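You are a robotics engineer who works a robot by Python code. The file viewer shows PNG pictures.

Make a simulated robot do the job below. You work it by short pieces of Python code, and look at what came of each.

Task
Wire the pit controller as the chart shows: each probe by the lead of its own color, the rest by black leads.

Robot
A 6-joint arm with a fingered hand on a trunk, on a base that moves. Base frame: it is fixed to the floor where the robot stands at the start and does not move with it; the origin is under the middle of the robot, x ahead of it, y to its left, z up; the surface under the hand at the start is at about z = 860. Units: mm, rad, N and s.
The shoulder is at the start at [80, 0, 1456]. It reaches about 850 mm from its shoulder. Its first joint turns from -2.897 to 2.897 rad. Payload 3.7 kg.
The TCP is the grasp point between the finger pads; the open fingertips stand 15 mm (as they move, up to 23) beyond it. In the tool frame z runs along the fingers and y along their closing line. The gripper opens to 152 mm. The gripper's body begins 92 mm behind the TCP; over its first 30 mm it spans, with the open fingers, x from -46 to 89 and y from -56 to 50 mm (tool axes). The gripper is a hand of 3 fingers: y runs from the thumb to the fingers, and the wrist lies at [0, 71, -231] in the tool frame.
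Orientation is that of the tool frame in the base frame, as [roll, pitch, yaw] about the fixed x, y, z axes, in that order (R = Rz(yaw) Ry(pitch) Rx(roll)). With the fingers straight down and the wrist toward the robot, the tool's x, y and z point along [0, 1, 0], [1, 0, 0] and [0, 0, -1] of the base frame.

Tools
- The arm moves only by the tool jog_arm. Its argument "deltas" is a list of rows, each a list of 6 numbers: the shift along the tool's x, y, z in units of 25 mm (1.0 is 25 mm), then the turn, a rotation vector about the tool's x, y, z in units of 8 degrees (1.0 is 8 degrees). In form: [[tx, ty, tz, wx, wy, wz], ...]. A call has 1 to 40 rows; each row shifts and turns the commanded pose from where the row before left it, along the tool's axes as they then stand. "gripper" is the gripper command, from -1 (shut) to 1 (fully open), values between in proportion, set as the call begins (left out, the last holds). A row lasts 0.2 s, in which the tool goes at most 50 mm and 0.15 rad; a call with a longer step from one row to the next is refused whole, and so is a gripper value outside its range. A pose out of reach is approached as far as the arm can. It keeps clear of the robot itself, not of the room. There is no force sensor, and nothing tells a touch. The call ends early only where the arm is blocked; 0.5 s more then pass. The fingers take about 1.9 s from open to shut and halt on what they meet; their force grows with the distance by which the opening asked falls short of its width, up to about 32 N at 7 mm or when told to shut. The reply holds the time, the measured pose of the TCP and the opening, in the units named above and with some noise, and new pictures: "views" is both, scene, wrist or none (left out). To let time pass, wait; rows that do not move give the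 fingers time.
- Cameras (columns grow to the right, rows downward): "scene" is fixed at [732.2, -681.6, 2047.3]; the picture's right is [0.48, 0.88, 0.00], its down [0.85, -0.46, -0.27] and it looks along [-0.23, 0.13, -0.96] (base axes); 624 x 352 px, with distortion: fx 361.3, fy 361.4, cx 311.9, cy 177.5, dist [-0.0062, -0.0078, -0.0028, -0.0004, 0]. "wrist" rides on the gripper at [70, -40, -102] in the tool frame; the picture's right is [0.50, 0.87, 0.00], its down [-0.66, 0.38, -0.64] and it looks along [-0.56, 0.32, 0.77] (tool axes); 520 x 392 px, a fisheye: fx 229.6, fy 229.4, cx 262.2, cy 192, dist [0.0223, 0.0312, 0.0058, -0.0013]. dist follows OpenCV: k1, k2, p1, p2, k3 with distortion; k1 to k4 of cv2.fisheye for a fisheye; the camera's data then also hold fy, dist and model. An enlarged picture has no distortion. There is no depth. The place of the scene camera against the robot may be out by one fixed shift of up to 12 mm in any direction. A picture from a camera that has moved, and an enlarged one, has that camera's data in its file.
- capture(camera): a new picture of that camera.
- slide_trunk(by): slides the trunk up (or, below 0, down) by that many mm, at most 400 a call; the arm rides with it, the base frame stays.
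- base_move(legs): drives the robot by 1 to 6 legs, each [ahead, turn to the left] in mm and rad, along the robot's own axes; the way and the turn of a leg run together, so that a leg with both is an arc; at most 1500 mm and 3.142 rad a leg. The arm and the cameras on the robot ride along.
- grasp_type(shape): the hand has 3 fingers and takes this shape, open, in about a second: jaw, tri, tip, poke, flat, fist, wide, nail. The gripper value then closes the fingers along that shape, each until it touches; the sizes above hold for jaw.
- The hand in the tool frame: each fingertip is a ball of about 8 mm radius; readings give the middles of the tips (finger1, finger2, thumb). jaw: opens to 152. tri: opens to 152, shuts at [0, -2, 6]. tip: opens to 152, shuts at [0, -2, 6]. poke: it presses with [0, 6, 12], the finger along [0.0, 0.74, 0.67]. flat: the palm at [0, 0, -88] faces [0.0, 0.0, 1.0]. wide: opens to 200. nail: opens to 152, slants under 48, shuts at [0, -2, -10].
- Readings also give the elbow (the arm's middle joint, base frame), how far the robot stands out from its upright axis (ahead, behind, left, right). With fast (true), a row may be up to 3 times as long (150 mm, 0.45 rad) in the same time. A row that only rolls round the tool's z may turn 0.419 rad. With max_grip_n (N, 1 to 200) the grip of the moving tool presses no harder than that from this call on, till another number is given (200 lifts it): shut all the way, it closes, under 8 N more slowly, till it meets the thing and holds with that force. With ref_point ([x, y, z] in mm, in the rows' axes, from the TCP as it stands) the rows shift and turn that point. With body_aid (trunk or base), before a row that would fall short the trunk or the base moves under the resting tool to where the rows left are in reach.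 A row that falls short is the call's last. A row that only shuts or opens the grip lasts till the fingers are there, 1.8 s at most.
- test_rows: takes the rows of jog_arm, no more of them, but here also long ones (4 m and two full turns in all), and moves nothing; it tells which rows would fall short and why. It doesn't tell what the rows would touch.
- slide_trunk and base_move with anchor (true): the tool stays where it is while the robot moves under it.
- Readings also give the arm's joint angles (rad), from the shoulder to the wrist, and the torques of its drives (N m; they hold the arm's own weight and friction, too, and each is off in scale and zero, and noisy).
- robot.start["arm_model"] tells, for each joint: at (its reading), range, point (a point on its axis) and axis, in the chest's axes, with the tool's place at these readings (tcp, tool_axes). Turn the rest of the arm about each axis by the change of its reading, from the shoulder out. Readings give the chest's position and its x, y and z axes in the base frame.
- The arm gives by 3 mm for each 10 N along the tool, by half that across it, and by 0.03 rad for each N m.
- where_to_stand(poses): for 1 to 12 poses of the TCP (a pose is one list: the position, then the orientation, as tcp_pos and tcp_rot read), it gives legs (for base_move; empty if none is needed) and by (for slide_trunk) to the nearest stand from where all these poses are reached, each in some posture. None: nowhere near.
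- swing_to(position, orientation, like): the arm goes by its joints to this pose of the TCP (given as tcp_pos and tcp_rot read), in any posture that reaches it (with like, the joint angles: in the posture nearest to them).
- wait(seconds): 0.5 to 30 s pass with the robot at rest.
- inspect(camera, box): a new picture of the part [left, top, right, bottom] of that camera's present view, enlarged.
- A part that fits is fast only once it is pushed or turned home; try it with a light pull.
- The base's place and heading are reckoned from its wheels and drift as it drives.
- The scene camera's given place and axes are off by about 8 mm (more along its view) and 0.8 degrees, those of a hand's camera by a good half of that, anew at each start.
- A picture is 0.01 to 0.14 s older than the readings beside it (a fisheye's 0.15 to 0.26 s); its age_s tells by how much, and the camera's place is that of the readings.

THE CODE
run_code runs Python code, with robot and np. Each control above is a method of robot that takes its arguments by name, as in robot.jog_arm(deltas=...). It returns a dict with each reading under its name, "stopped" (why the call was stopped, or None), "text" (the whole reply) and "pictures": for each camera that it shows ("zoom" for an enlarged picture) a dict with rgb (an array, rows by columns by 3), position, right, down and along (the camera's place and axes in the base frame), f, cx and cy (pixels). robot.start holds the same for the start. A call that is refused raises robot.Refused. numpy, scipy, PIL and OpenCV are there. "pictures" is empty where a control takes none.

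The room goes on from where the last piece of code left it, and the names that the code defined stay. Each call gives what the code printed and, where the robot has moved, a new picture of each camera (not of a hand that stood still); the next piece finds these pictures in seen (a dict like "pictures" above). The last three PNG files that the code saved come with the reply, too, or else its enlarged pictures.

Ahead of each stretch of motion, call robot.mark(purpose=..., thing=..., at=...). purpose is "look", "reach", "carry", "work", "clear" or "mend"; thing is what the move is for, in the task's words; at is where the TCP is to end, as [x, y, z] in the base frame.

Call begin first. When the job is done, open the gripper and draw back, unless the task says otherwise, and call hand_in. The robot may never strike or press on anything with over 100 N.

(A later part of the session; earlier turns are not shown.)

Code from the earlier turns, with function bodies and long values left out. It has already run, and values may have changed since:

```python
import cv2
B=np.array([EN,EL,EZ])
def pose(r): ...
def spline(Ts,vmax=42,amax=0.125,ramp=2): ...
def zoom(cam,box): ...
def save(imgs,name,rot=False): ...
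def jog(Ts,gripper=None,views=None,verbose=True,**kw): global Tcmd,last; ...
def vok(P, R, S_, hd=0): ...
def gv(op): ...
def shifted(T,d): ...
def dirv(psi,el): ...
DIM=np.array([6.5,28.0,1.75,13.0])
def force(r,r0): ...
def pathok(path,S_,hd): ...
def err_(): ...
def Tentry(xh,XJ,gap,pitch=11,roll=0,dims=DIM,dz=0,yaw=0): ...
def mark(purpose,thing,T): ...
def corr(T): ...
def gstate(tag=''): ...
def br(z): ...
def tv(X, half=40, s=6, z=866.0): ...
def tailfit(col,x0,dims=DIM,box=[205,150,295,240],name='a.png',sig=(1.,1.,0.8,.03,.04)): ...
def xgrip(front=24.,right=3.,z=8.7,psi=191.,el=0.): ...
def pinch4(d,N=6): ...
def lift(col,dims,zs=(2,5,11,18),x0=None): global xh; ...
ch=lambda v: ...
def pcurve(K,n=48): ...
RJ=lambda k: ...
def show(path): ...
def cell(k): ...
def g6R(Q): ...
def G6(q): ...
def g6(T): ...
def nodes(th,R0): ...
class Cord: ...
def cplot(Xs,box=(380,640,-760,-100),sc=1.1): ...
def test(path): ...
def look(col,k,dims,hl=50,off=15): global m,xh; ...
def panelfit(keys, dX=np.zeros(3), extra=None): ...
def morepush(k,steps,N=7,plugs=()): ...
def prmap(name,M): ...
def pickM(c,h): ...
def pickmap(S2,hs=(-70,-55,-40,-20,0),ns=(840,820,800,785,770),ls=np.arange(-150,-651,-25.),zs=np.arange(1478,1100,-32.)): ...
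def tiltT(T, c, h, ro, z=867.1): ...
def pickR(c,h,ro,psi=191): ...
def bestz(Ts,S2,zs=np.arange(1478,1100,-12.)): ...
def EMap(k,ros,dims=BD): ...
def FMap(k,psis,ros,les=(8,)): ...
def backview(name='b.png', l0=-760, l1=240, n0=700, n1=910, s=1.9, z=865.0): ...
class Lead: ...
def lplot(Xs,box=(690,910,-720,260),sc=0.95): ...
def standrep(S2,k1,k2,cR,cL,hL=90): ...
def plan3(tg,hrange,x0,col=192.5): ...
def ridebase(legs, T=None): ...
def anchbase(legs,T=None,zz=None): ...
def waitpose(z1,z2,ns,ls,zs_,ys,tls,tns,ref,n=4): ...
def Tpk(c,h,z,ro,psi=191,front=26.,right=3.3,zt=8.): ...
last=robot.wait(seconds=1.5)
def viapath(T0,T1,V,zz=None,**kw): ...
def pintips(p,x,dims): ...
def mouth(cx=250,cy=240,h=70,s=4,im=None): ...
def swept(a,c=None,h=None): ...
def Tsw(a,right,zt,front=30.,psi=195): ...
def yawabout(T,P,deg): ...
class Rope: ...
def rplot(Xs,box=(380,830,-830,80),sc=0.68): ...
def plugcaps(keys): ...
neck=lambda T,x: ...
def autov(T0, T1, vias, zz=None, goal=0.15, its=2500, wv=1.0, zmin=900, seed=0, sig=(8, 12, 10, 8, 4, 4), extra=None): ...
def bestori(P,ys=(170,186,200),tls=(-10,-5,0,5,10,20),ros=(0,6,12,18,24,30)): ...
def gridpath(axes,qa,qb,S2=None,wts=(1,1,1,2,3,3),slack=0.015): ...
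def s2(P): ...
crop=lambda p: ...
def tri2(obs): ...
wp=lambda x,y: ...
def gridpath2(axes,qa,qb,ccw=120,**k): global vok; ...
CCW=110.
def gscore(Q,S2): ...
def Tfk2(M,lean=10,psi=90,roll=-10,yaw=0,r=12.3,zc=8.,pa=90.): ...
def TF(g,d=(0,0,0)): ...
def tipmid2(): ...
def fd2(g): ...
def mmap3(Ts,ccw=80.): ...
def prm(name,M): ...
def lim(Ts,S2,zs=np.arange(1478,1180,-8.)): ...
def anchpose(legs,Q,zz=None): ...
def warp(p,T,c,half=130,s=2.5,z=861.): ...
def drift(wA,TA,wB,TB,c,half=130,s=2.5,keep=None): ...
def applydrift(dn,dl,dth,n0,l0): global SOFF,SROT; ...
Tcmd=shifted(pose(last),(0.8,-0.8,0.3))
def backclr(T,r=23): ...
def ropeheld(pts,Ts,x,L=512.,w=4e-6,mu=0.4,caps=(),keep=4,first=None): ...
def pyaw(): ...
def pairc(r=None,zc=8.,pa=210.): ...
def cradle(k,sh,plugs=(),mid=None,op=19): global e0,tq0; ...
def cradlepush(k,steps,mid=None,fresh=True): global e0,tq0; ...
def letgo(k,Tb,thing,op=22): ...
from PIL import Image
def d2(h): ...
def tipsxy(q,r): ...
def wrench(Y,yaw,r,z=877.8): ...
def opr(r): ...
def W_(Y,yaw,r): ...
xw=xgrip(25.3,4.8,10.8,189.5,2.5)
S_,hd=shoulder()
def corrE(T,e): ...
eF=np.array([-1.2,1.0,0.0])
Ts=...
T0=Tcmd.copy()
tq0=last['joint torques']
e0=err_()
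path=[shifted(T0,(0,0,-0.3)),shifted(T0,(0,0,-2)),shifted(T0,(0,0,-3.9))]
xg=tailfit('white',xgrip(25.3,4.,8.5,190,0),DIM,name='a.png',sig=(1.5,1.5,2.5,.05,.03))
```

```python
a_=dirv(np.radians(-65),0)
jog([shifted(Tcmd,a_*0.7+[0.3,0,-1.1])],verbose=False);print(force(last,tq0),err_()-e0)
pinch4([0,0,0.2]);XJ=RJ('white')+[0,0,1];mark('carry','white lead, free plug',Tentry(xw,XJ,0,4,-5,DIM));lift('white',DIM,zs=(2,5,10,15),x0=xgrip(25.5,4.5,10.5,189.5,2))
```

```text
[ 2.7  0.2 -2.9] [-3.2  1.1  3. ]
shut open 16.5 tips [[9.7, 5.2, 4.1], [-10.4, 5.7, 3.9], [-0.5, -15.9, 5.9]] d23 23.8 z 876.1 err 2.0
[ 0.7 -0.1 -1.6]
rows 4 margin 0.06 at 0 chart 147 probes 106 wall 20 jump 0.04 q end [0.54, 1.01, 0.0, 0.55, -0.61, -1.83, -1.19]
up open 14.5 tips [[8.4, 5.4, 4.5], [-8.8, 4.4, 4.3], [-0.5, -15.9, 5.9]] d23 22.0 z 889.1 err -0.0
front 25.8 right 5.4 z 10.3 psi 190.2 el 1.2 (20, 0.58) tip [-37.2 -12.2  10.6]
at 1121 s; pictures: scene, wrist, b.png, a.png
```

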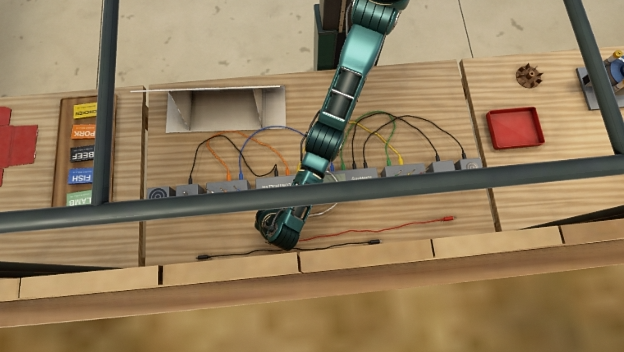

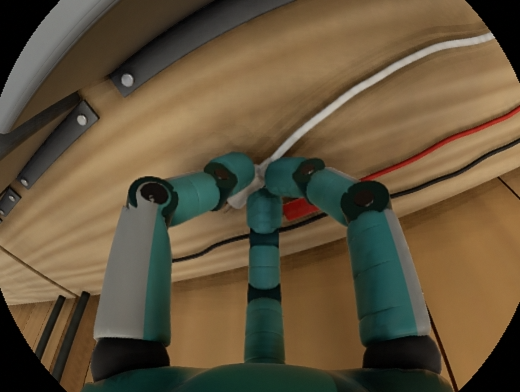

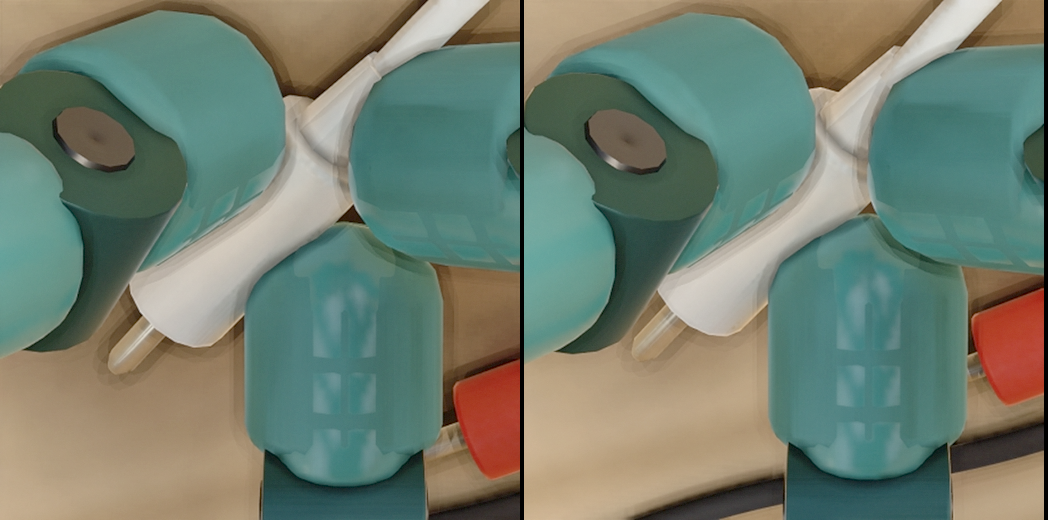

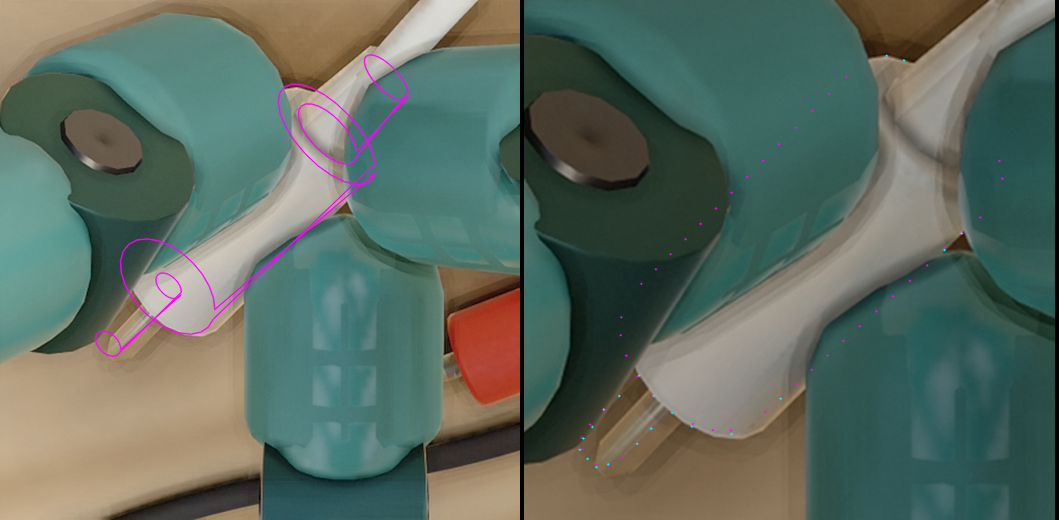

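```python
xh=tailfit('white',xgrip(25.8,4.6,10.6,189.5,1.5),DIM,name=None,sig=(1.2,1,1.2,.03,.03));xh=np.array(xh)
Tp=corr(Tentry(xh,XJ,10,4.5,-5,DIM))
V=[[768,-430,945,160,4,1],[712,-418,980,178,8,0],[620,-425,986,185,6,-1],[535,-470,975,186,3,-3],[530,-565,945,188,3,-5]]
V=autov(Tcmd,Tp,V,goal=0.13,wv=2.0)
pA=viapath(Tcmd,Tp,V,vmax=24,ramp=2);Q=np.array([g6(T) for T in pA]);print(Q.round(0).tolist())
```

```text
front 25.8 right 5.3 z 10.0 psi 188.4 el -0.4 (23, 0.16) tip [-37.6 -10.9   9.9]
[[768.0, -430.0, 945.0, 154.0, 4.0, 1.0], [712.0, -418.0, 980.0, 171.0, 9.0, -0.0], [620.0, -427.0, 985.0, 179.0, 10.0, -3.0], [535.0, -470.0, 975.0, 183.0, 4.0, -3.0], [530.0, -565.0, 945.0, 185.0, 3.0, -5.0]]
111111111111111111111111111111111111111111221111111111111111 min 0.13
box [41, 44, 48, 54, 57, 52, 41, 31, 29, 30, 31, 32, 37, 38, 39, 46, 49, 46, 45, 43, 42, 33, 18, 7, 1] margin 0.13 chart 20 probes 45 wall 22
[[782.0, -430.0, 893.0, 127.0, 2.0, 1.0], [782.0, -430.0, 902.0, 132.0, 2.0, 1.0], [779.0, -430.0, 915.0, 139.0, 2.0, 1.0], [775.0, -430.0, 928.0, 146.0, 3.0, 1.0], [770.0, -430.0, 942.0, 152.0, 4.0, 1.0], [759.0, -428.0, 956.0, 159.0, 5.0, 1.0], [741.0, -423.0, 970.0, 165.0, 7.0, 0.0], [720.0, -418.0, 979.0, 170.0, 9.0, -0.0], [697.0, -418.0, 982.0, 173.0, 9.0, -1.0], [674.0, -420.0, 984.0, 175.0, 10.0, -2.0], [651.0, -423.0, 985.0, 177.0, 10.0, -2.0], [628.0, -426.0, 985.0, 179.0, 10.0, -3.0], [605.0, -431.0, 985.0, 180.0, 10.0, -3.0], [583.0, -437.0, 984.0, 181.0, 8.0, -3.0], [562.0, -446.0, 981.0, 181.0, 7.0, -3.0], [543.0, -458.0, 978.0, 182.0, 5.0, -3.0], [534.0, -479.0, 973.0, 183.0, 4.0, -3.0], [532.0, -501.0, 967.0, 184.0, 3.0, -4.0], [531.0, -523.0, 960.0, 184.0, 3.0, -4.0], [530.0, -545.0, 953.0, 184.0, 3.0, -4.0], [530.0, -567.0, 944.0, 185.0, 3.0, -5.0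], [539.0, -584.0, 932.0, 186.0, 3.0, -5.0], [554.0, -597.0, 920.0, 187.0, 4.0, -5.0], [565.0, -604.0, 912.0, 188.0, 4.0, -5.0], [571.0, -607.0, 908.0, 188.0, 4.0, -5.0]]
at 1121 s; pictures: 2414_zoom.png
```

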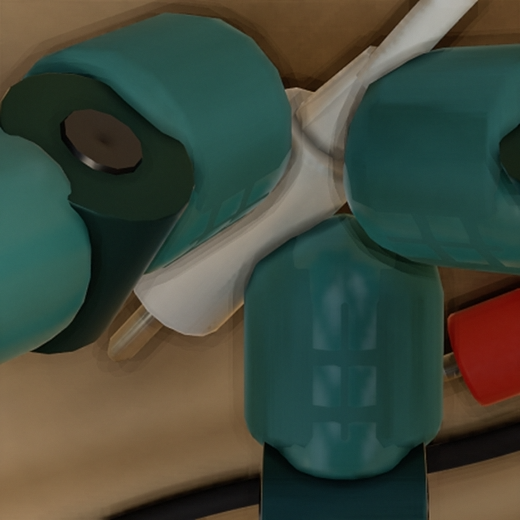

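```python
print(RJ('orange'),RJ('white'))
p1=spline([Tcmd.copy()]+pA[:18],vmax=24,ramp=2);assert show(p1);test(p1)
jog(p1,gripper=gv(7.5),max_grip_n=7);gstate()
x2=tailfit('white',xh,DIM,name=None,sig=(1.2,1,1.2,.02,.02))
r=robot.capture(camera='wrist');Image.fromarray(br(r['pictures']['wrist'])).resize((1040,784),Image.LANCZOS).save('w.png')
save([br(zoom('scene',[190,95,400,245]))],'a.png')
```

```text
[ 619.1 -572.   900.3] [ 618.8 -612.2  900.3]
rows 19 margin 0.13 at 7 chart 25 probes 73 wall 22 jump 0.20 q end [1.07, 0.38, 0.0, 2.1, -0.28, -1.74, -2.81]
every row is in reach | fingertips at the last pose, as now bent (base frame): [[285.0, -662.0, 961.0], [301.0, -668.0, 962.0], [285.0, -685.0, 961.0]]
stopped None | tcp(t) [ 531.2 -498.5  966.7] err(t) [-0.9  2.4 -0. ] roterr deg [ 0.3  0.1 -0.2] open 14.4 t 1125.1
 open 14.4 tips [[8.4, 5.4, 4.5], [-8.8, 4.4, 4.3], [-0.2, -15.2, 6.3]] d23 21.5 z 966.7 err -0.0
front 26.3 right 5.3 z 10.7 psi 187.8 el 0.6 (22, 0.25) tip [-38.2 -10.6  10.9]
at 1125 s; pictures: scene, wrist, w.png, a.png
```

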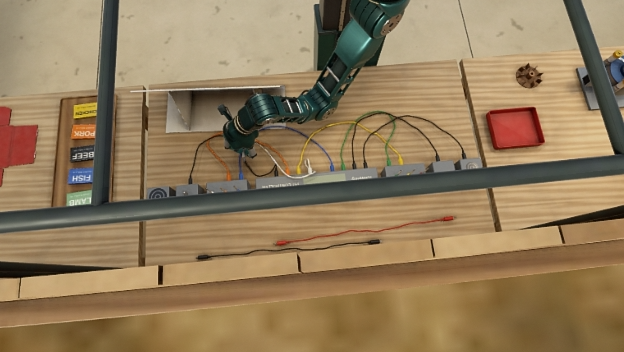

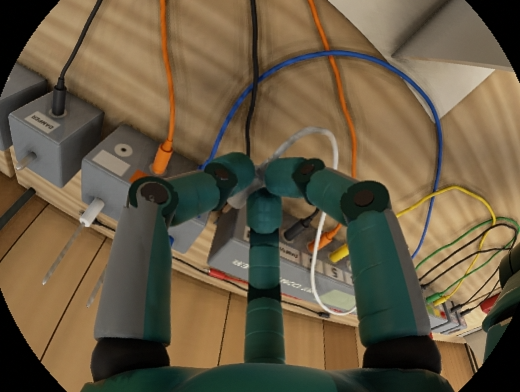

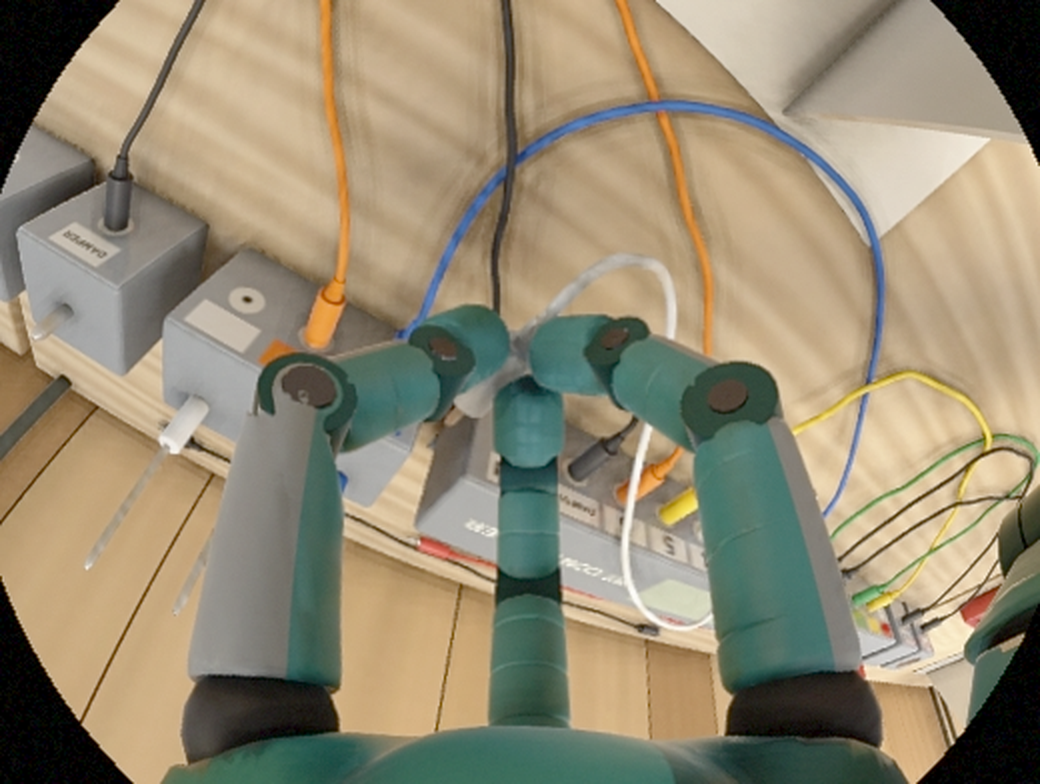

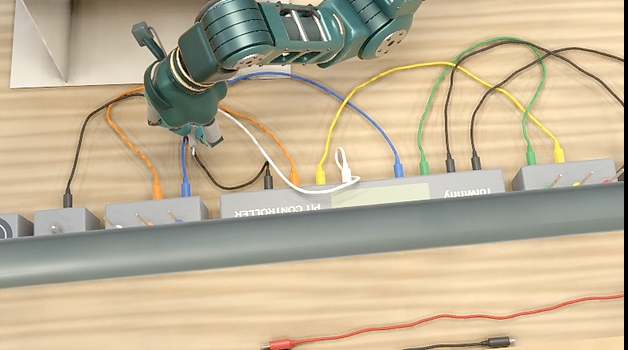

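```python
save([br(zoom('scene',[280,140,325,185])),tv((590,-320),75,4,z=900)],'a.png')
save([br(zoom('wrist',[270,180,400,330]))],'b.png')
```

```text
at 1125 s; pictures: a.png, b.png
```

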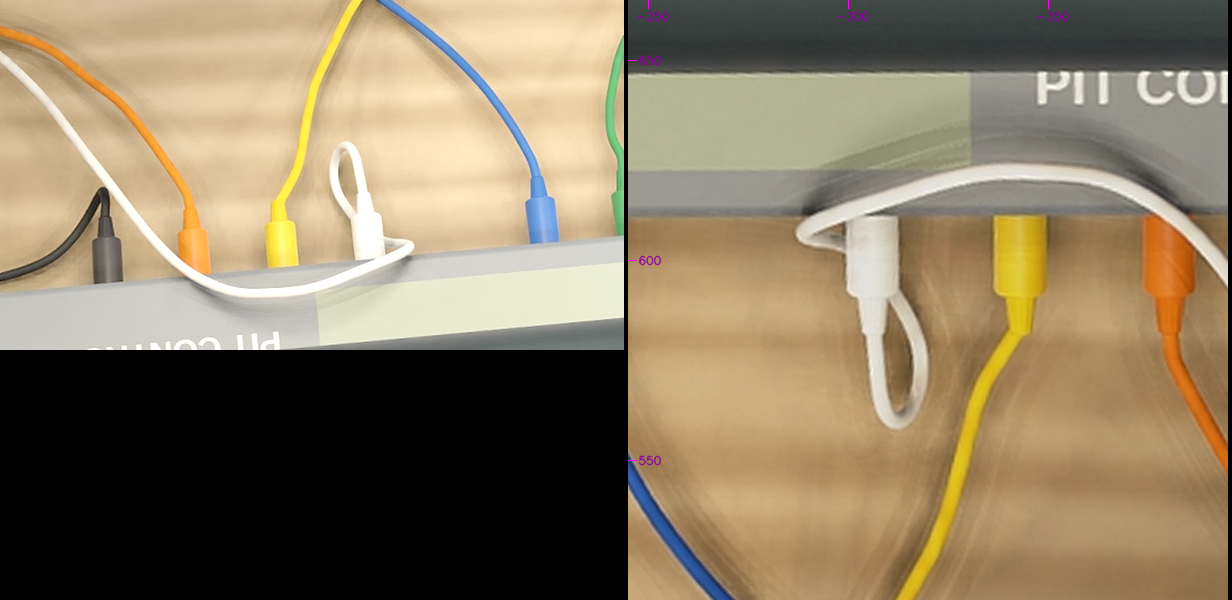

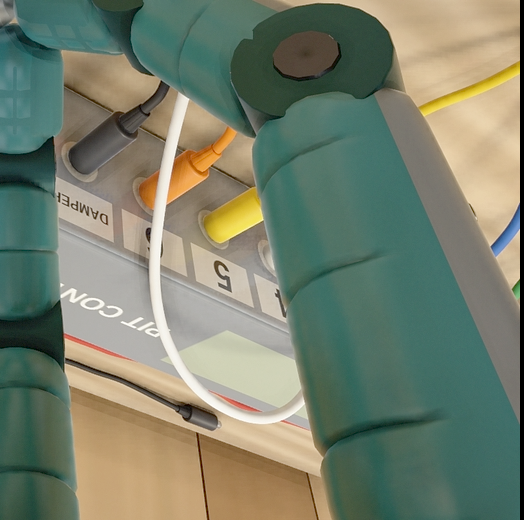

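```python
import linecache
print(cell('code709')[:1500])
pts=[(583,-305,901),(566,-307,896),(553,-311,882),(558,-316,867),(576,-317,863),(596,-307,863),(610,-295,876),(614,-288,903),(616,-287,930),(624,-303,941),(633,-340,939),(627,-372,938),(608,-395,938),(565,-428,932),(518,-462,940),(498,-484,951),neck(pose(last),xh)]
print(np.linalg.norm(np.diff(np.array(pts,float),axis=0),axis=1).sum())
caps=plugcaps(['D','j6','j5','j4','j2','j1','blue','orange'])
def selfd(X):
    D=np.linalg.norm(X[:,None]-X[None],axis=2);i,j=np.indices(D.shape);return D[np.abs(i-j)>4].min()
def sideplot(Xs,box=(440,700,850,1000),sc=2):
    im=np.full((int((box[3]-box[2])*sc),int((box[1]-box[0])*sc),3),238,np.uint8);px=lambda P:np.c_[(P[:,0]-box[0])*sc,(box[3]-P[:,2])*sc].astype(np.int32)
    a,b=px(np.array([[621,0,860.6],[684,0,936]]));cv2.rectangle(im,tuple(map(int,a)),tuple(map(int,b)),(190,190,200),-1)
    for X,c_ in zip(Xs[::-1],[(0,0,0),(220,0,0),(0,150,0),(0,0,230),(200,120,0),(150,150,150)]): cv2.polylines(im,[px(X)],False,c_,2 if c_==(0,0,0) else 1,cv2.LINE_AA)
    return im
o1=ropeheld(pts,[Tcmd]+pA[18:],xh,L=500,caps=caps,first=(1,0,0));print([round(selfd(X)) for X in o1])
save([rplot(o1,box=(420,680,-660,-200),sc=1.5),sideplot(o1)],'a.png')
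```

```text
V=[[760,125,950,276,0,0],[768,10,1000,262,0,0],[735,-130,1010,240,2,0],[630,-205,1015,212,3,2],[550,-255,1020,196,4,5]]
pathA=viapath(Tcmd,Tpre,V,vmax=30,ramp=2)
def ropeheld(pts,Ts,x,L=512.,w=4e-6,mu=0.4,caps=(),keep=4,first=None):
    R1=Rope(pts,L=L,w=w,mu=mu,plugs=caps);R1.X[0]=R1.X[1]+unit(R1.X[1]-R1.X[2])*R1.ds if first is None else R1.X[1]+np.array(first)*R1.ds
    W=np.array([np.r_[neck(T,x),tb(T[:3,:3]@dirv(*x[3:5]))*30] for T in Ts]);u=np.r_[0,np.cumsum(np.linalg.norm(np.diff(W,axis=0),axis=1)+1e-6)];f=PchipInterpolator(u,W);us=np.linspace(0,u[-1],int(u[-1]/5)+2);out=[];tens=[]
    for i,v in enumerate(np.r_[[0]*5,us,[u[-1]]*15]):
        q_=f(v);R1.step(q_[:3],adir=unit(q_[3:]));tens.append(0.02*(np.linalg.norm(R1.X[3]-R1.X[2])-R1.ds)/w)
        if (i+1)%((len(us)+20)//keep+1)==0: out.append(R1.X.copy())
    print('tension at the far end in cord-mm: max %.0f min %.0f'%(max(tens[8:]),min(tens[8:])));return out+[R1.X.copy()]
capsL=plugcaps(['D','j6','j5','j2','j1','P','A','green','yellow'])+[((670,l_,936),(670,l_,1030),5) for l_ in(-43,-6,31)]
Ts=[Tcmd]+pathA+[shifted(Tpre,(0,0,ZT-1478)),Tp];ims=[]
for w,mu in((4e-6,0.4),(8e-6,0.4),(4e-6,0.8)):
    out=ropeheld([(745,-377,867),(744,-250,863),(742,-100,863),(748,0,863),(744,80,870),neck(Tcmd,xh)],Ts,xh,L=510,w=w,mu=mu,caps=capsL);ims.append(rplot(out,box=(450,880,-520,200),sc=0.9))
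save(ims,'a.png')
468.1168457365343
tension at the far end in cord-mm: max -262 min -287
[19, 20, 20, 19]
at 1125 s; pictures: a.png
```

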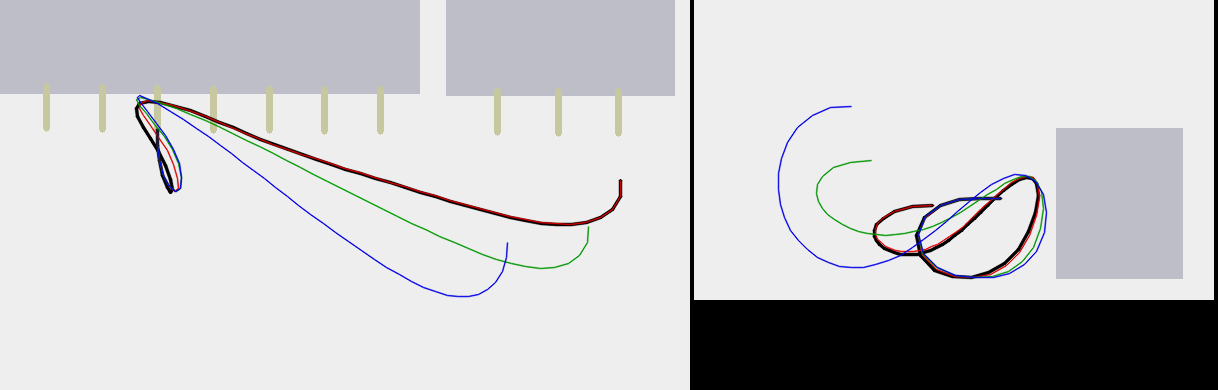

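```python
ls=np.arange(-150,-520,-30)
for zz in (1314,1400,1478):
    S2=np.r_[S_[:2],zz];print('trunk',zz,'l=',ls.tolist())
    for n_ in (560,530,500,470,440):
        o=[]
        for l_ in ls:
            Q=[[n_,l_,935,y,t,ro] for y in (110,130,150,170,185) for t in(-20,-10,0,10) for ro in(-10,0,10)]
            R=B@g6R(np.array(Q,float));m_,cc,cp,cw,q=vok(np.array(Q,float)[:,:3],R,S2,hd);s=np.minimum(m_,cc/CCW);s=np.where(q[:,1]<-0.3,-1,s)-0.002*np.abs(np.array(Q)[:,4:]).sum(1);i=s.argmax();o.append('%4.1f/%3d'%(s[i],Q[i][3]))
        print(n_,' '.join(o))
```

```text
trunk 1314 l= [-150, -180, -210, -240, -270, -300, -330, -360, -390, -420, -450, -480, -510]
560 -0.2/185 -0.1/185 -0.1/185 -0.0/185  0.1/185  0.1/185  0.1/185  0.2/185  0.2/185  0.3/185  0.3/170  0.4/170  0.4/170
530 -0.2/185 -0.1/185 -0.1/185 -0.0/185 -0.0/185  0.0/185  0.1/170  0.1/170  0.2/170  0.2/170  0.3/170  0.3/170  0.4/170
500 -0.3/185 -0.2/185 -0.1/185 -0.1/185 -0.0/185  0.0/185  0.1/185  0.1/185  0.2/185  0.2/170  0.2/170  0.3/170  0.3/170
470 -0.3/185 -0.2/185 -0.2/185 -0.1/185 -0.1/185 -0.0/170  0.0/170  0.1/185  0.1/185  0.2/170  0.2/170  0.2/170  0.2/170
440 -0.4/185 -0.3/185 -0.2/185 -0.2/185 -0.1/185 -0.0/185  0.0/185  0.0/150  0.0/185 -0.0/170 -0.0/170  0.0/170  0.0/170
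trunk 1400 l= [-150, -180, -210, -240, -270, -300, -330, -360, -390, -420, -450, -480, -510]
560  0.1/185  0.1/185  0.1/185  0.2/185  0.3/185  0.3/185  0.4/185  0.4/185  0.5/185  0.5/170  0.5/170  0.6/170  0.5/170
530 -0.0/185  0.1/185  0.2/185  0.2/185  0.2/185  0.3/185  0.3/185  0.4/185  0.4/185  0.4/185  0.5/170  0.5/170  0.6/170
500 -0.2/185 -0.1/185  0.0/185  0.1/185  0.2/185  0.2/185  0.3/185  0.3/185  0.4/185  0.3/185  0.4/170  0.4/170  0.4/170
470 -0.3/185 -0.2/185  0.0/185  0.1/170  0.1/170  0.2/185  0.2/185  0.2/185  0.3/185  0.3/185  0.2/170  0.2/170  0.2/170
440 -0.4/170 -0.2/185 -0.1/185  0.0/185  0.1/185  0.1/150  0.1/150  0.1/130  0.1/185  0.1/185  0.1/185  0.0/185  0.1/185
trunk 1478 l= [-150, -180, -210, -240, -270, -300, -330, -360, -390, -420, -450, -480, -510]
560  0.2/185  0.2/185  0.2/185  0.3/185  0.3/185  0.4/185  0.4/185  0.4/185  0.5/185  0.5/185  0.6/170  0.6/170  0.7/170
530  0.1/185  0.2/185  0.2/185  0.2/185  0.3/185  0.3/185  0.4/185  0.4/185  0.5/185  0.5/170  0.6/170  0.6/170  0.7/170
500  0.1/185  0.1/185  0.1/185  0.2/185  0.2/185  0.3/185  0.3/185  0.4/185  0.4/185  0.5/170  0.5/170  0.5/170  0.5/170
470 -0.0/185  0.1/185  0.1/185  0.1/185  0.2/185  0.2/170  0.3/185  0.3/185  0.3/185  0.3/185  0.3/185  0.3/185  0.3/185
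440 -0.3/150 -0.2/170  0.0/170  0.1/170  0.2/170  0.2/170  0.2/130  0.2/130  0.1/185  0.1/185  0.1/185  0.1/110  0.1/110
at 1125 s; pictures: none, as the robot has not moved
```

```python
def simv(V,**kw):
    K=np.r_[[g6(Tcmd)],np.array(V,float),[g6(Tp)]];Q,L=pcurve(K,80);Ts=[G6(q) for q in Q]
    o=ropeheld(pts,Ts,xh,L=495,caps=caps,first=(1,0,0),keep=6,**kw);print('L %.0f'%L,[round(selfd(X)) for X in o]);return np.concatenate([rplot(o,box=(360,680,-660,-100),sc=0.85),cv2.resize(sideplot(o,box=(360,700,850,1170),sc=1),(272,272))],1)
VA=[[470,-420,975,170,0,0],[460,-300,960,170,0,0],[455,-260,935,170,0,0],[455,-380,930,175,0,0],[470,-500,930,180,0,-3],[520,-585,925,186,3,-5]]
VB=[[510,-400,1060,170,0,0],[500,-230,1090,170,0,0],[465,-180,1020,170,0,0],[455,-260,950,170,0,0],[455,-380,930,175,0,0],[470,-500,930,180,0,-3],[520,-585,925,186,3,-5]]
VC=[[470,-500,960,170,0,0],[450,-520,935,150,0,0],[470,-570,930,175,0,-3],[520,-595,925,186,3,-5]]
ims=[simv(V) for V in (VA,VB,VC)]
Image.fromarray(np.concatenate(ims,0)).save('a.png')
```

```text
tension at the far end in cord-mm: max -282 min -409
L 683 [15, 14, 40, 41, 38, 40]
tension at the far end in cord-mm: max -282 min -426
L 923 [38, 39, 39, 39, 39, 39]
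tension at the far end in cord-mm: max -282 min -487
L 361 [15, 38, 39, 39, 38, 38]
at 1125 s; pictures: a.png
```

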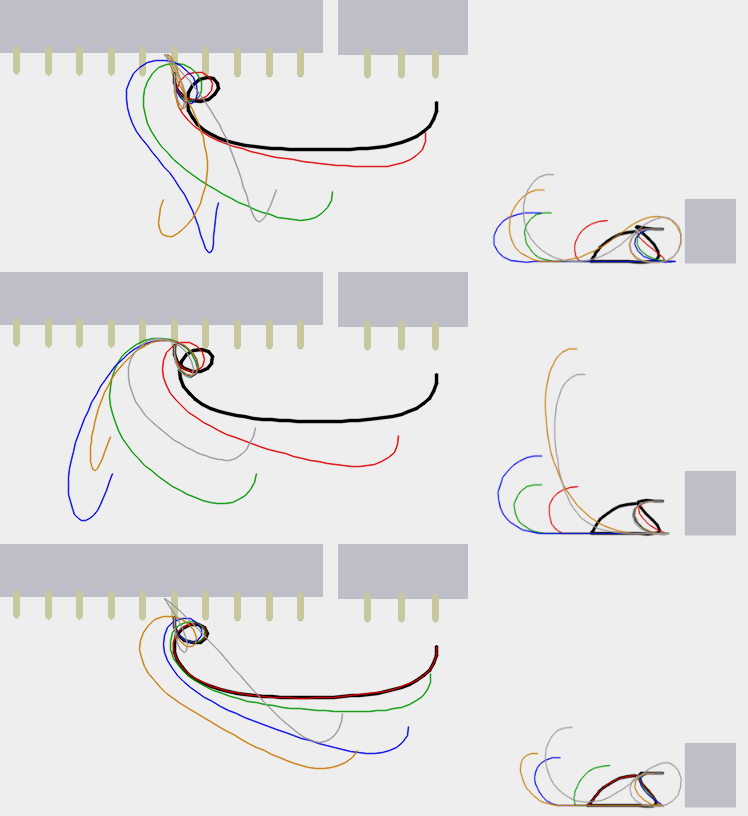

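```python
print(ch.__doc__,CCW)
for q in ([465,-490,935,165,0,0],[465,-490,935,165,-8,0],[465,-490,935,150,-8,0],[460,-470,935,160,-10,0],[455,-470,935,160,-15,0],[455,-500,935,160,-15,0],[455,-500,935,170,-15,0]):
    T=G6(q);m_,cc,cp,cw,qq,j=pathok([T],S_,hd);print(q,m_.round(2),cc.round(0),qq.round(2))
```

```text
None 110.0
[465, -490, 935, 165, 0, 0] [0.2] [-3.] [[ 1.1  0.3  0.   2.1 -0.4 -1.8 -2.7]]
[465, -490, 935, 165, -8, 0] [0.2] [6.] [[ 1.1  0.3  0.   2.  -0.6 -1.8 -2.7]]
[465, -490, 935, 150, -8, 0] [0.1] [3.] [[ 1.   0.4  0.   2.  -0.8 -1.9 -2.5]]
[460, -470, 935, 160, -10, 0] [0.1] [2.] [[ 1.   0.3  0.   2.1 -0.7 -1.9 -2.7]]
[455, -470, 935, 160, -15, 0] [0.2] [5.] [[ 1.   0.3  0.   2.  -0.8 -1.9 -2.7]]
[455, -500, 935, 160, -15, 0] [0.2] [6.] [[ 1.   0.4  0.   1.9 -0.8 -1.8 -2.7]]
[455, -500, 935, 170, -15, 0] [0.2] [10.] [[ 1.1  0.3  0.   2.  -0.6 -1.8 -2.8]]
at 1125 s; pictures: none, as the robot has not moved
```

```python
import itertools
for zz in (1314,1360):
    S2=np.r_[S_[:2],zz]
    for l_ in (-380,-420,-460,-500,-540):
        o=[]
        for n_ in (500,480,460,440):
            Q=np.array([[n_,l_,935,y,t,ro] for y in (130,145,160,175,185) for t in(-35,-28,-20,-12,-5,3) for ro in(-20,-10,0,10)],float)
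            R=B@g6R(Q);m_,cc,cp,cw,q=vok(Q[:,:3],R,S2,hd);s=np.minimum(m_,cc/CCW)-0.001*np.abs(Q[:,4:]).sum(1);i=s.argmax();o.append('%d: m%.2f c%2.0f %s'%(n_,m_[i],cc[i],Q[i,3:].astype(int).tolist()))
        print(zz,l_,' | '.join(o))
```

```text
1314 -380 500: m0.29 c58 [185, -20, -20] | 480: m0.26 c41 [185, -20, -20] | 460: m0.23 c32 [175, -28, -20] | 440: m0.23 c29 [175, -35, -20]
1314 -420 500: m0.33 c54 [175, -20, -20] | 480: m0.35 c36 [175, -20, -20] | 460: m0.33 c34 [175, -28, -20] | 440: m0.30 c30 [175, -35, -20]
1314 -460 500: m0.40 c42 [175, -12, -20] | 480: m0.36 c38 [175, -20, -20] | 460: m0.32 c35 [175, -28, -20] | 440: m0.29 c32 [175, -35, -20]
1314 -500 500: m0.39 c53 [160, -20, -20] | 480: m0.38 c50 [160, -28, -20] | 460: m0.38 c47 [160, -35, -20] | 440: m0.29 c33 [175, -35, -20]
1314 -540 500: m0.46 c55 [160, -20, -20] | 480: m0.46 c52 [160, -28, -20] | 460: m0.45 c48 [160, -35, -20] | 440: m0.29 c31 [160, -35, 0]
1360 -380 500: m0.38 c58 [185, -20, -20] | 480: m0.34 c55 [185, -28, -20] | 460: m0.35 c38 [185, -28, -20] | 440: m0.34 c34 [185, -35, -20]
1360 -420 500: m0.41 c54 [175, -20, -20] | 480: m0.38 c42 [185, -20, -20] | 460: m0.36 c48 [175, -35, -20] | 440: m0.31 c36 [185, -35, -20]
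1360 -460 500: m0.50 c56 [175, -20, -20] | 480: m0.47 c53 [175, -28, -20] | 460: m0.45 c49 [175, -35, -20] | 440: m0.29 c33 [175, -35, -10]
1360 -500 500: m0.52 c72 [175, -28, -20] | 480: m0.50 c68 [175, -35, -20] | 460: m0.47 c51 [175, -35, -20] | 440: m0.44 c33 [175, -35, -20]
1360 -540 500: m0.55 c87 [175, -35, -20] | 480: m0.51 c70 [175, -35, -20] | 460: m0.48 c52 [175, -35, -20] | 440: m0.32 c34 [160, -35, 10]
at 1125 s; pictures: none, as the robot has not moved
```

```python
VD=[[492,-478,958,178,-14,-12],[458,-480,942,175,-27,-16],[480,-545,938,178,-18,-12],[525,-592,928,186,-2,-6]]
ims=[simv(VD),simv(VD,mu=0.8),simv(VD,w=8e-6,mu=0.6)]
Image.fromarray(np.concatenate(ims,0)).save('a.png')
pB=viapath(Tcmd,G6(VD[1]),VD[:1],vmax=20,ramp=2);test(pB);print(pintips(pB,xh,DIM).round(0).tolist())
```

```text
tension at the far end in cord-mm: max -284 min -480
L 351 [19, 39, 39, 39, 39, 39]
tension at the far end in cord-mm: max -289 min -536
L 351 [19, 38, 39, 39, 39, 39]
tension at the far end in cord-mm: max -128 min -138
L 351 [22, 13, 10, 11, 10, 10]
111111111111111111111111111111111111111111111111111222222222 min 0.17
box [50, 57, 71, 72, 77, 83, 87] margin 0.17 chart 29 probes 100 wall 285
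every row is in reach | fingertips at the last pose, as now bent (base frame): [[225.0, -612.0, 940.0], [237.0, -621.0, 933.0], [221.0, -633.0, 941.0]]
[[566.0, -507.0, 958.0], [557.0, -501.0, 955.0], [541.0, -495.0, 949.0], [524.0, -494.0, 942.0], [506.0, -497.0, 933.0], [493.0, -499.0, 925.0], [486.0, -501.0, 921.0]]
at 1125 s; pictures: scene, wrist, a.png
```

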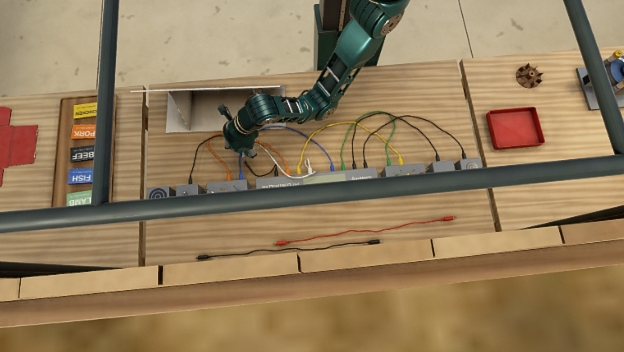

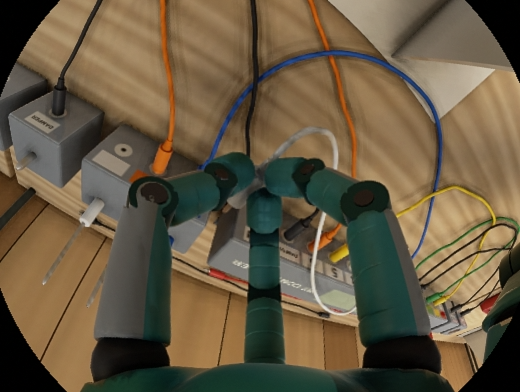

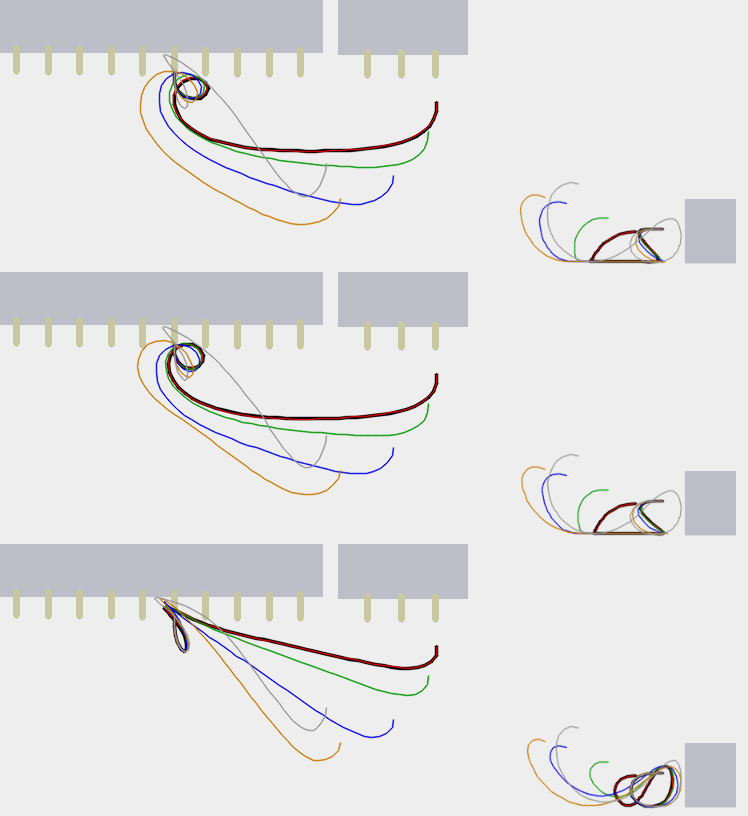

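```python
pB=viapath(Tcmd,G6([456,-435,945,175,-30,-18]),[[495,-462,958,178,-16,-13]],vmax=20,ramp=2);assert show(pB);test(pB)
jog(pB,gripper=gv(7.5),max_grip_n=7);gstate()
x2=tailfit('white',xh,DIM,name=None,sig=(1.2,1,1.2,.02,.02))
save([br(zoom('scene',[235,110,345,195])),tv((545,-350),110,2.7,z=880)],'a.png')
```

```text
111111111111111111111111111111111111111111122222222222222222 min 0.17
box [49, 54, 65, 67, 70, 77, 84, 86] margin 0.17 chart 30 probes 98 wall 276
rows 8 margin 0.17 at 2 chart 30 probes 98 wall 276 jump 0.16 q end [0.7, 0.12, 0.0, 2.1, -1.13, -1.69, -2.75]
every row is in reach | fingertips at the last pose, as now bent (base frame): [[241.0, -570.0, 943.0], [253.0, -579.0, 936.0], [236.0, -591.0, 945.0]]
stopped None | tcp(t) [ 454.7 -433.5  944.1] err(t) [-1.3  1.5 -0.9] roterr deg [0.2 0.1 0.1] open 14.4 t 1127.1
 open 14.4 tips [[8.4, 5.4, 4.5], [-8.8, 4.4, 4.3], [-0.2, -15.2, 6.3]] d23 21.5 z 944.1 err -0.9
front 25.9 right 5.5 z 10.3 psi 187.6 el 0.4 (23, 0.12) tip [-37.8 -10.6  10.4]
at 1127 s; pictures: scene, wrist, a.png
```

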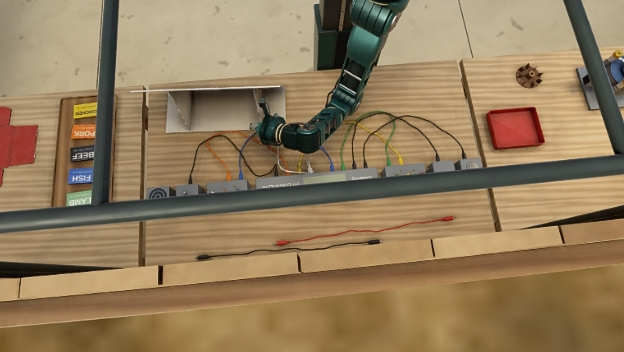

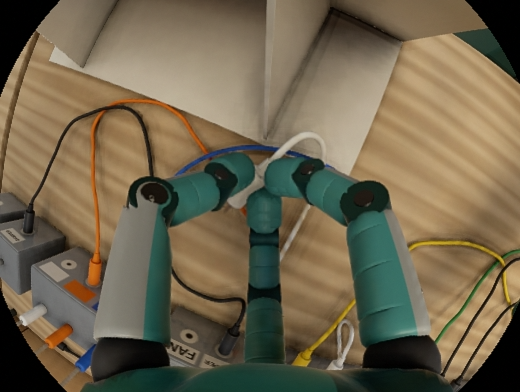

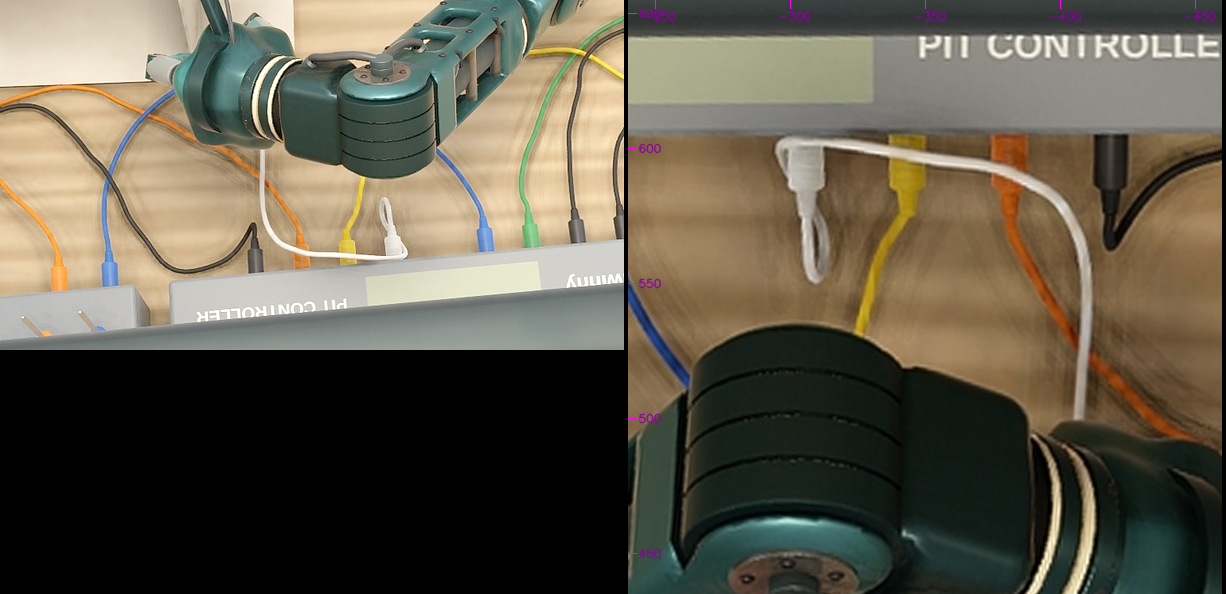

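```python
pts=[(583,-305,901),(566,-306,896),(553,-308,882),(558,-311,867),(576,-311,863),(596,-303,863),(606,-293,878),(609,-292,900),(609,-303,910),(605,-345,910),(600,-380,910),(580,-403,895),(545,-408,872),(490,-408,865),(440,-408,880),(420,-418,915),(425,-428,942),neck(pose(last),xh)]
print(np.linalg.norm(np.diff(np.array(pts,float),axis=0),axis=1).sum(),neck(pose(last),xh))
def simv(V,L=505,**kw):
    K=np.r_[[g6(Tcmd)],np.array(V,float),[g6(Tp)]];Q,L_=pcurve(K,100);Ts=[G6(q) for q in Q]
    o=ropeheld(pts,Ts,xh,L=L,caps=caps,first=(1,0,0),keep=6,**kw);print('L %.0f'%L_,[round(selfd(X)) for X in o]);return np.concatenate([rplot(o,box=(360,680,-660,-100),sc=0.85),cv2.resize(sideplot(o,box=(360,700,850,1190),sc=1),(272,272))],1)
back=[[458,-435,942,175,-28,-16],[480,-545,938,178,-18,-12],[525,-592,928,186,-2,-6]]
V1=[[470,-400,1070,175,-28,-15],[490,-270,1140,180,-20,-10],[470,-200,1040,180,-15,-10],[455,-260,950,180,-20,-15]]+back
V2=[[470,-380,1040,175,-28,-15],[490,-220,1090,180,-20,-10],[470,-140,1020,180,-15,-10],[455,-240,950,180,-20,-15]]+back
V3=[[465,-350,985,175,-28,-15],[470,-200,1000,180,-20,-10],[460,-150,965,180,-15,-10],[450,-260,940,180,-20,-15]]+back
ims=[np.concatenate([simv(V,w=w,mu=0.7) for w in (7e-6,1.4e-5)],1) for V in (V1,V2,V3)]
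Image.fromarray(np.concatenate(ims,0)).save('a.png')
```

```text
498.54409130739833 [ 438.2 -436.4  942.6]
tension at the far end in cord-mm: max -178 min -365
L 957 [19, 37, 37, 37, 38, 38]
tension at the far end in cord-mm: max -76 min -150
L 957 [23, 38, 38, 38, 39, 39]
tension at the far end in cord-mm: max -178 min -349
L 974 [20, 37, 37, 37, 38, 39]
tension at the far end in cord-mm: max -76 min -139
L 974 [23, 37, 37, 38, 39, 39]
tension at the far end in cord-mm: max -177 min -356
L 866 [23, 37, 37, 37, 38, 39]
tension at the far end in cord-mm: max -76 min -97
L 866 [23, 9, 21, 24, 23, 21]
at 1127 s; pictures: a.png
```

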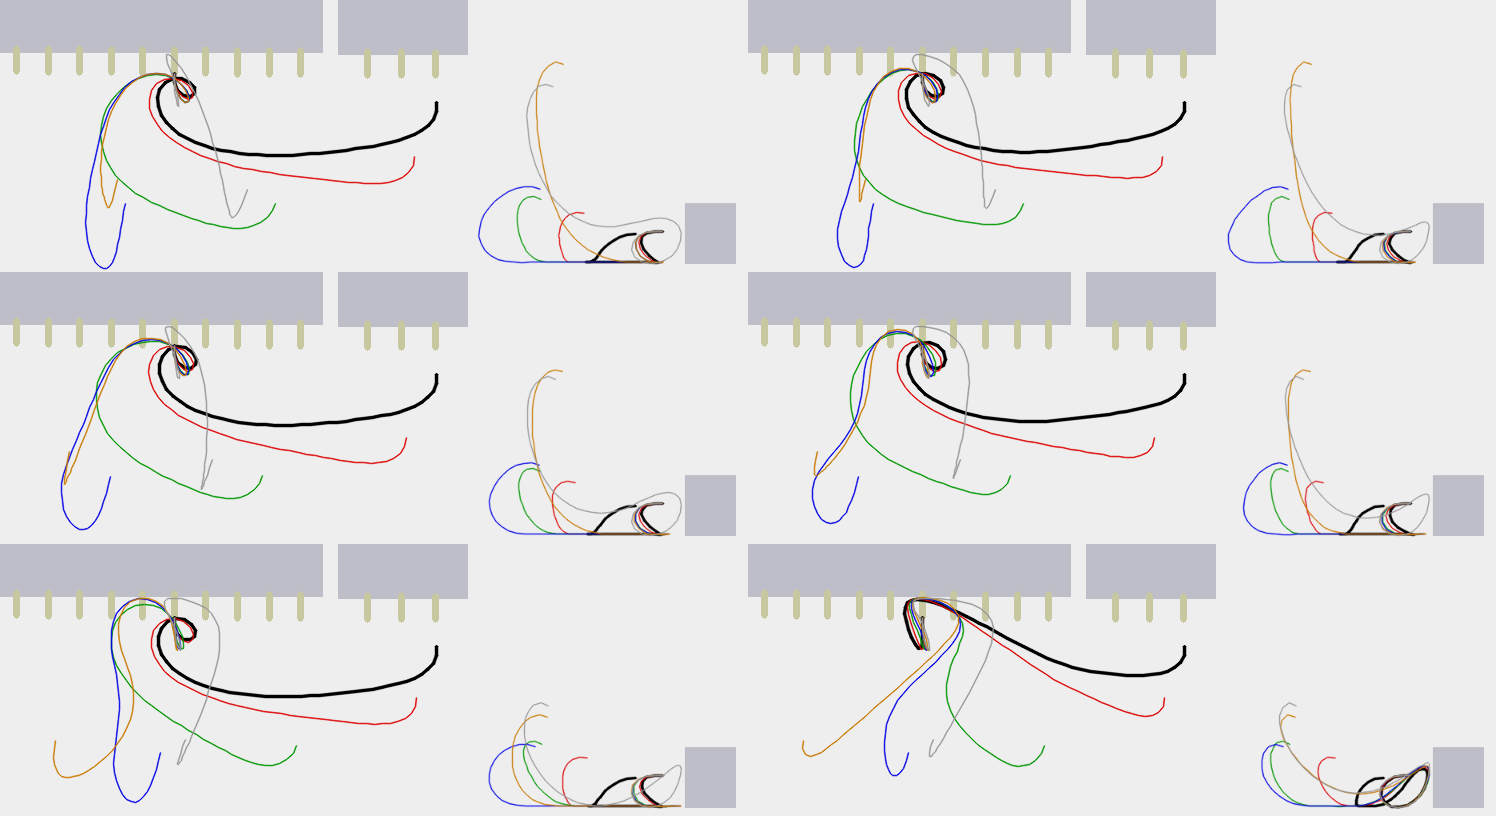

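```python
q0=g6(Tcmd)
for dz in (0,30,60,90,120,164):
    T=shifted(Tcmd,(0,0,dz));m_,cc,cp,cw,qq,j=pathok([T],S_+[0,0,dz],hd);print(dz,m_.round(2),cc.round(0))
S2=np.r_[S_[:2],1478]
for P in ([500,-270,1140],[520,-250,1130],[520,-220,1100],[540,-200,1100],[500,-200,1050],[480,-200,1020],[470,-230,980],[460,-260,950],[456,-340,940],[456,-435,942]):
    Q=np.array([[*P,y,t,ro] for y in (145,160,175,185,195) for t in(-42,-35,-28,-20,-12) for ro in(-30,-20,-10,0,10)],float)
    R=B@g6R(Q);m_,cc,cp,cw,q=vok(Q[:,:3],R,S2,hd);s=np.minimum(np.minimum(m_,cc/CCW),0.3)-0.001*np.abs(Q[:,3:]-q0[3:]).sum(1);i=s.argmax();print(P,'m%.2f c%2.0f %s'%(m_[i],cc[i],Q[i,3:].astype(int).tolist()),q[i].round(2))
```

```text
0 [0.2] [30.]
30 [0.2] [15.]
60 [0.2] [11.]
90 [0.2] [27.]
120 [0.2] [34.]
164 [0.2] [33.]
[500, -270, 1140] m0.05 c127 [185, -12, -30] [-0.1 -0.1 -0.   2.5 -1.5 -2.  -2.6]
[520, -250, 1130] m0.05 c151 [195, -12, -30] [-0.2 -0.1 -0.   2.4 -1.4 -2.  -2.6]
[520, -220, 1100] m-0.03 c171 [195, -12, -30] [-0.3 -0.1 -0.   2.3 -1.4 -2.  -2.5]
[540, -200, 1100] m-0.07 c199 [195, -12, -30] [-0.3 -0.1 -0.   2.3 -1.5 -2.1 -2.5]
[500, -200, 1050] m-0.04 c124 [195, -12, -10] [-0.1 -0.2 -0.   2.4 -1.  -2.  -2.4]
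[480, -200, 1020] m0.07 c90 [195, -12, 0] [ 0.1 -0.3 -0.   2.4 -0.7 -1.9 -2.3]
[470, -230, 980] m0.17 c56 [195, -20, 10] [ 0.4 -0.2 -0.   2.2 -0.5 -1.8 -2.6]
[460, -260, 950] m0.25 c55 [195, -28, 10] [ 0.5 -0.2 -0.   2.  -0.6 -1.8 -2.6]
[456, -340, 940] m0.30 c43 [175, -35, -10] [ 0.5 -0.  -0.   1.6 -1.1 -1.7 -2.2]
[456, -435, 942] m0.49 c41 [175, -35, -20] [ 0.7  0.1  0.   1.4 -1.2 -1.5 -2.1]
at 1127 s; pictures: none, as the robot has not moved
```

```python
def bestang(P,S2,ref=(180,-15,-8),ys=(150,165,180,195,210),ts=(-42,-32,-22,-12,-4,4,12,20),rs_=(-40,-30,-20,-10,0,10,20),cap=0.25):
    Q=np.array([[*P,y,t,ro] for y in ys for t in ts for ro in rs_],float)
    R=B@g6R(Q);m_,cc,cp,cw,q=vok(Q[:,:3],R,S2,hd);s=np.minimum(np.minimum(m_,cc/CCW),cap)-0.001*np.abs(Q[:,3:]-ref).sum(1);i=s.argmax();return 'm%5.2f c%3.0f %s'%(m_[i],cc[i],Q[i,3:].astype(int).tolist())
for z_ in (1150,1100,1050,1000):
    for l_ in (-320,-270,-220):
        print(z_,l_,' | '.join('%d: '%n_+bestang([n_,l_,z_],S2) for n_ in (470,510,550,590)))
```

```text
1150 -320 470: m 0.17 c 84 [180, -22, -40] | 510: m 0.24 c111 [195, -22, -40] | 550: m 0.22 c138 [180, -12, -40] | 590: m 0.29 c166 [180, -4, -40]
1150 -270 470: m 0.08 c121 [210, -22, -40] | 510: m 0.13 c140 [195, -12, -40] | 550: m 0.17 c166 [195, -12, -40] | 590: m 0.26 c191 [195, -4, -40]
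1150 -220 470: m-0.04 c163 [210, -12, -40] | 510: m 0.04 c179 [210, -12, -40] | 550: m 0.13 c197 [210, -4, -40] | 590: m 0.20 c204 [210, -4, -40]
1100 -320 470: m 0.20 c 67 [195, -22, -30] | 510: m 0.24 c 96 [180, -12, -40] | 550: m 0.25 c108 [180, -4, -30] | 590: m 0.27 c134 [180, -4, -30]
1100 -270 470: m 0.14 c112 [210, -22, -40] | 510: m 0.14 c125 [195, -12, -30] | 550: m 0.28 c158 [210, -12, -40] | 590: m 0.25 c164 [195, -4, -30]
1100 -220 470: m-0.01 c148 [210, -12, -30] | 510: m 0.09 c169 [210, -4, -40] | 550: m 0.17 c191 [210, -4, -40] | 590: m 0.24 c194 [210, 4, -40]
1050 -320 470: m 0.23 c 41 [195, -22, -10] | 510: m 0.26 c 60 [180, -12, -20] | 550: m 0.25 c 61 [180, -4, -10] | 590: m 0.25 c124 [195, -12, -10]
1050 -270 470: m 0.15 c 64 [210, -22, -10] | 510: m 0.20 c 92 [195, -12, -20] | 550: m 0.28 c123 [210, -12, -20] | 590: m 0.25 c115 [180, 4, -20]
1050 -220 470: m 0.04 c 98 [195, -12, -10] | 510: m 0.14 c129 [210, -12, -20] | 550: m 0.19 c140 [210, -4, -20] | 590: m 0.27 c168 [210, -4, -20]
1000 -320 470: m 0.27 c 42 [195, -32, -10] | 510: m 0.28 c 32 [180, -12, -10] | 550: m 0.29 c 69 [180, -12, -10] | 590: m 0.27 c107 [180, -12, -10]
1000 -270 470: m 0.20 c 35 [195, -22, 0] | 510: m 0.24 c 50 [195, -12, 0] | 550: m 0.25 c 82 [180, -4, -10] | 590: m 0.27 c130 [195, -12, -10]
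1000 -220 470: m 0.15 c 74 [210, -22, 0] | 510: m 0.20 c 77 [210, -12, 10] | 550: m 0.24 c130 [210, -12, -10] | 590: m 0.25 c143 [195, -4, -10]
at 1127 s; pictures: none, as the robot has not moved
```

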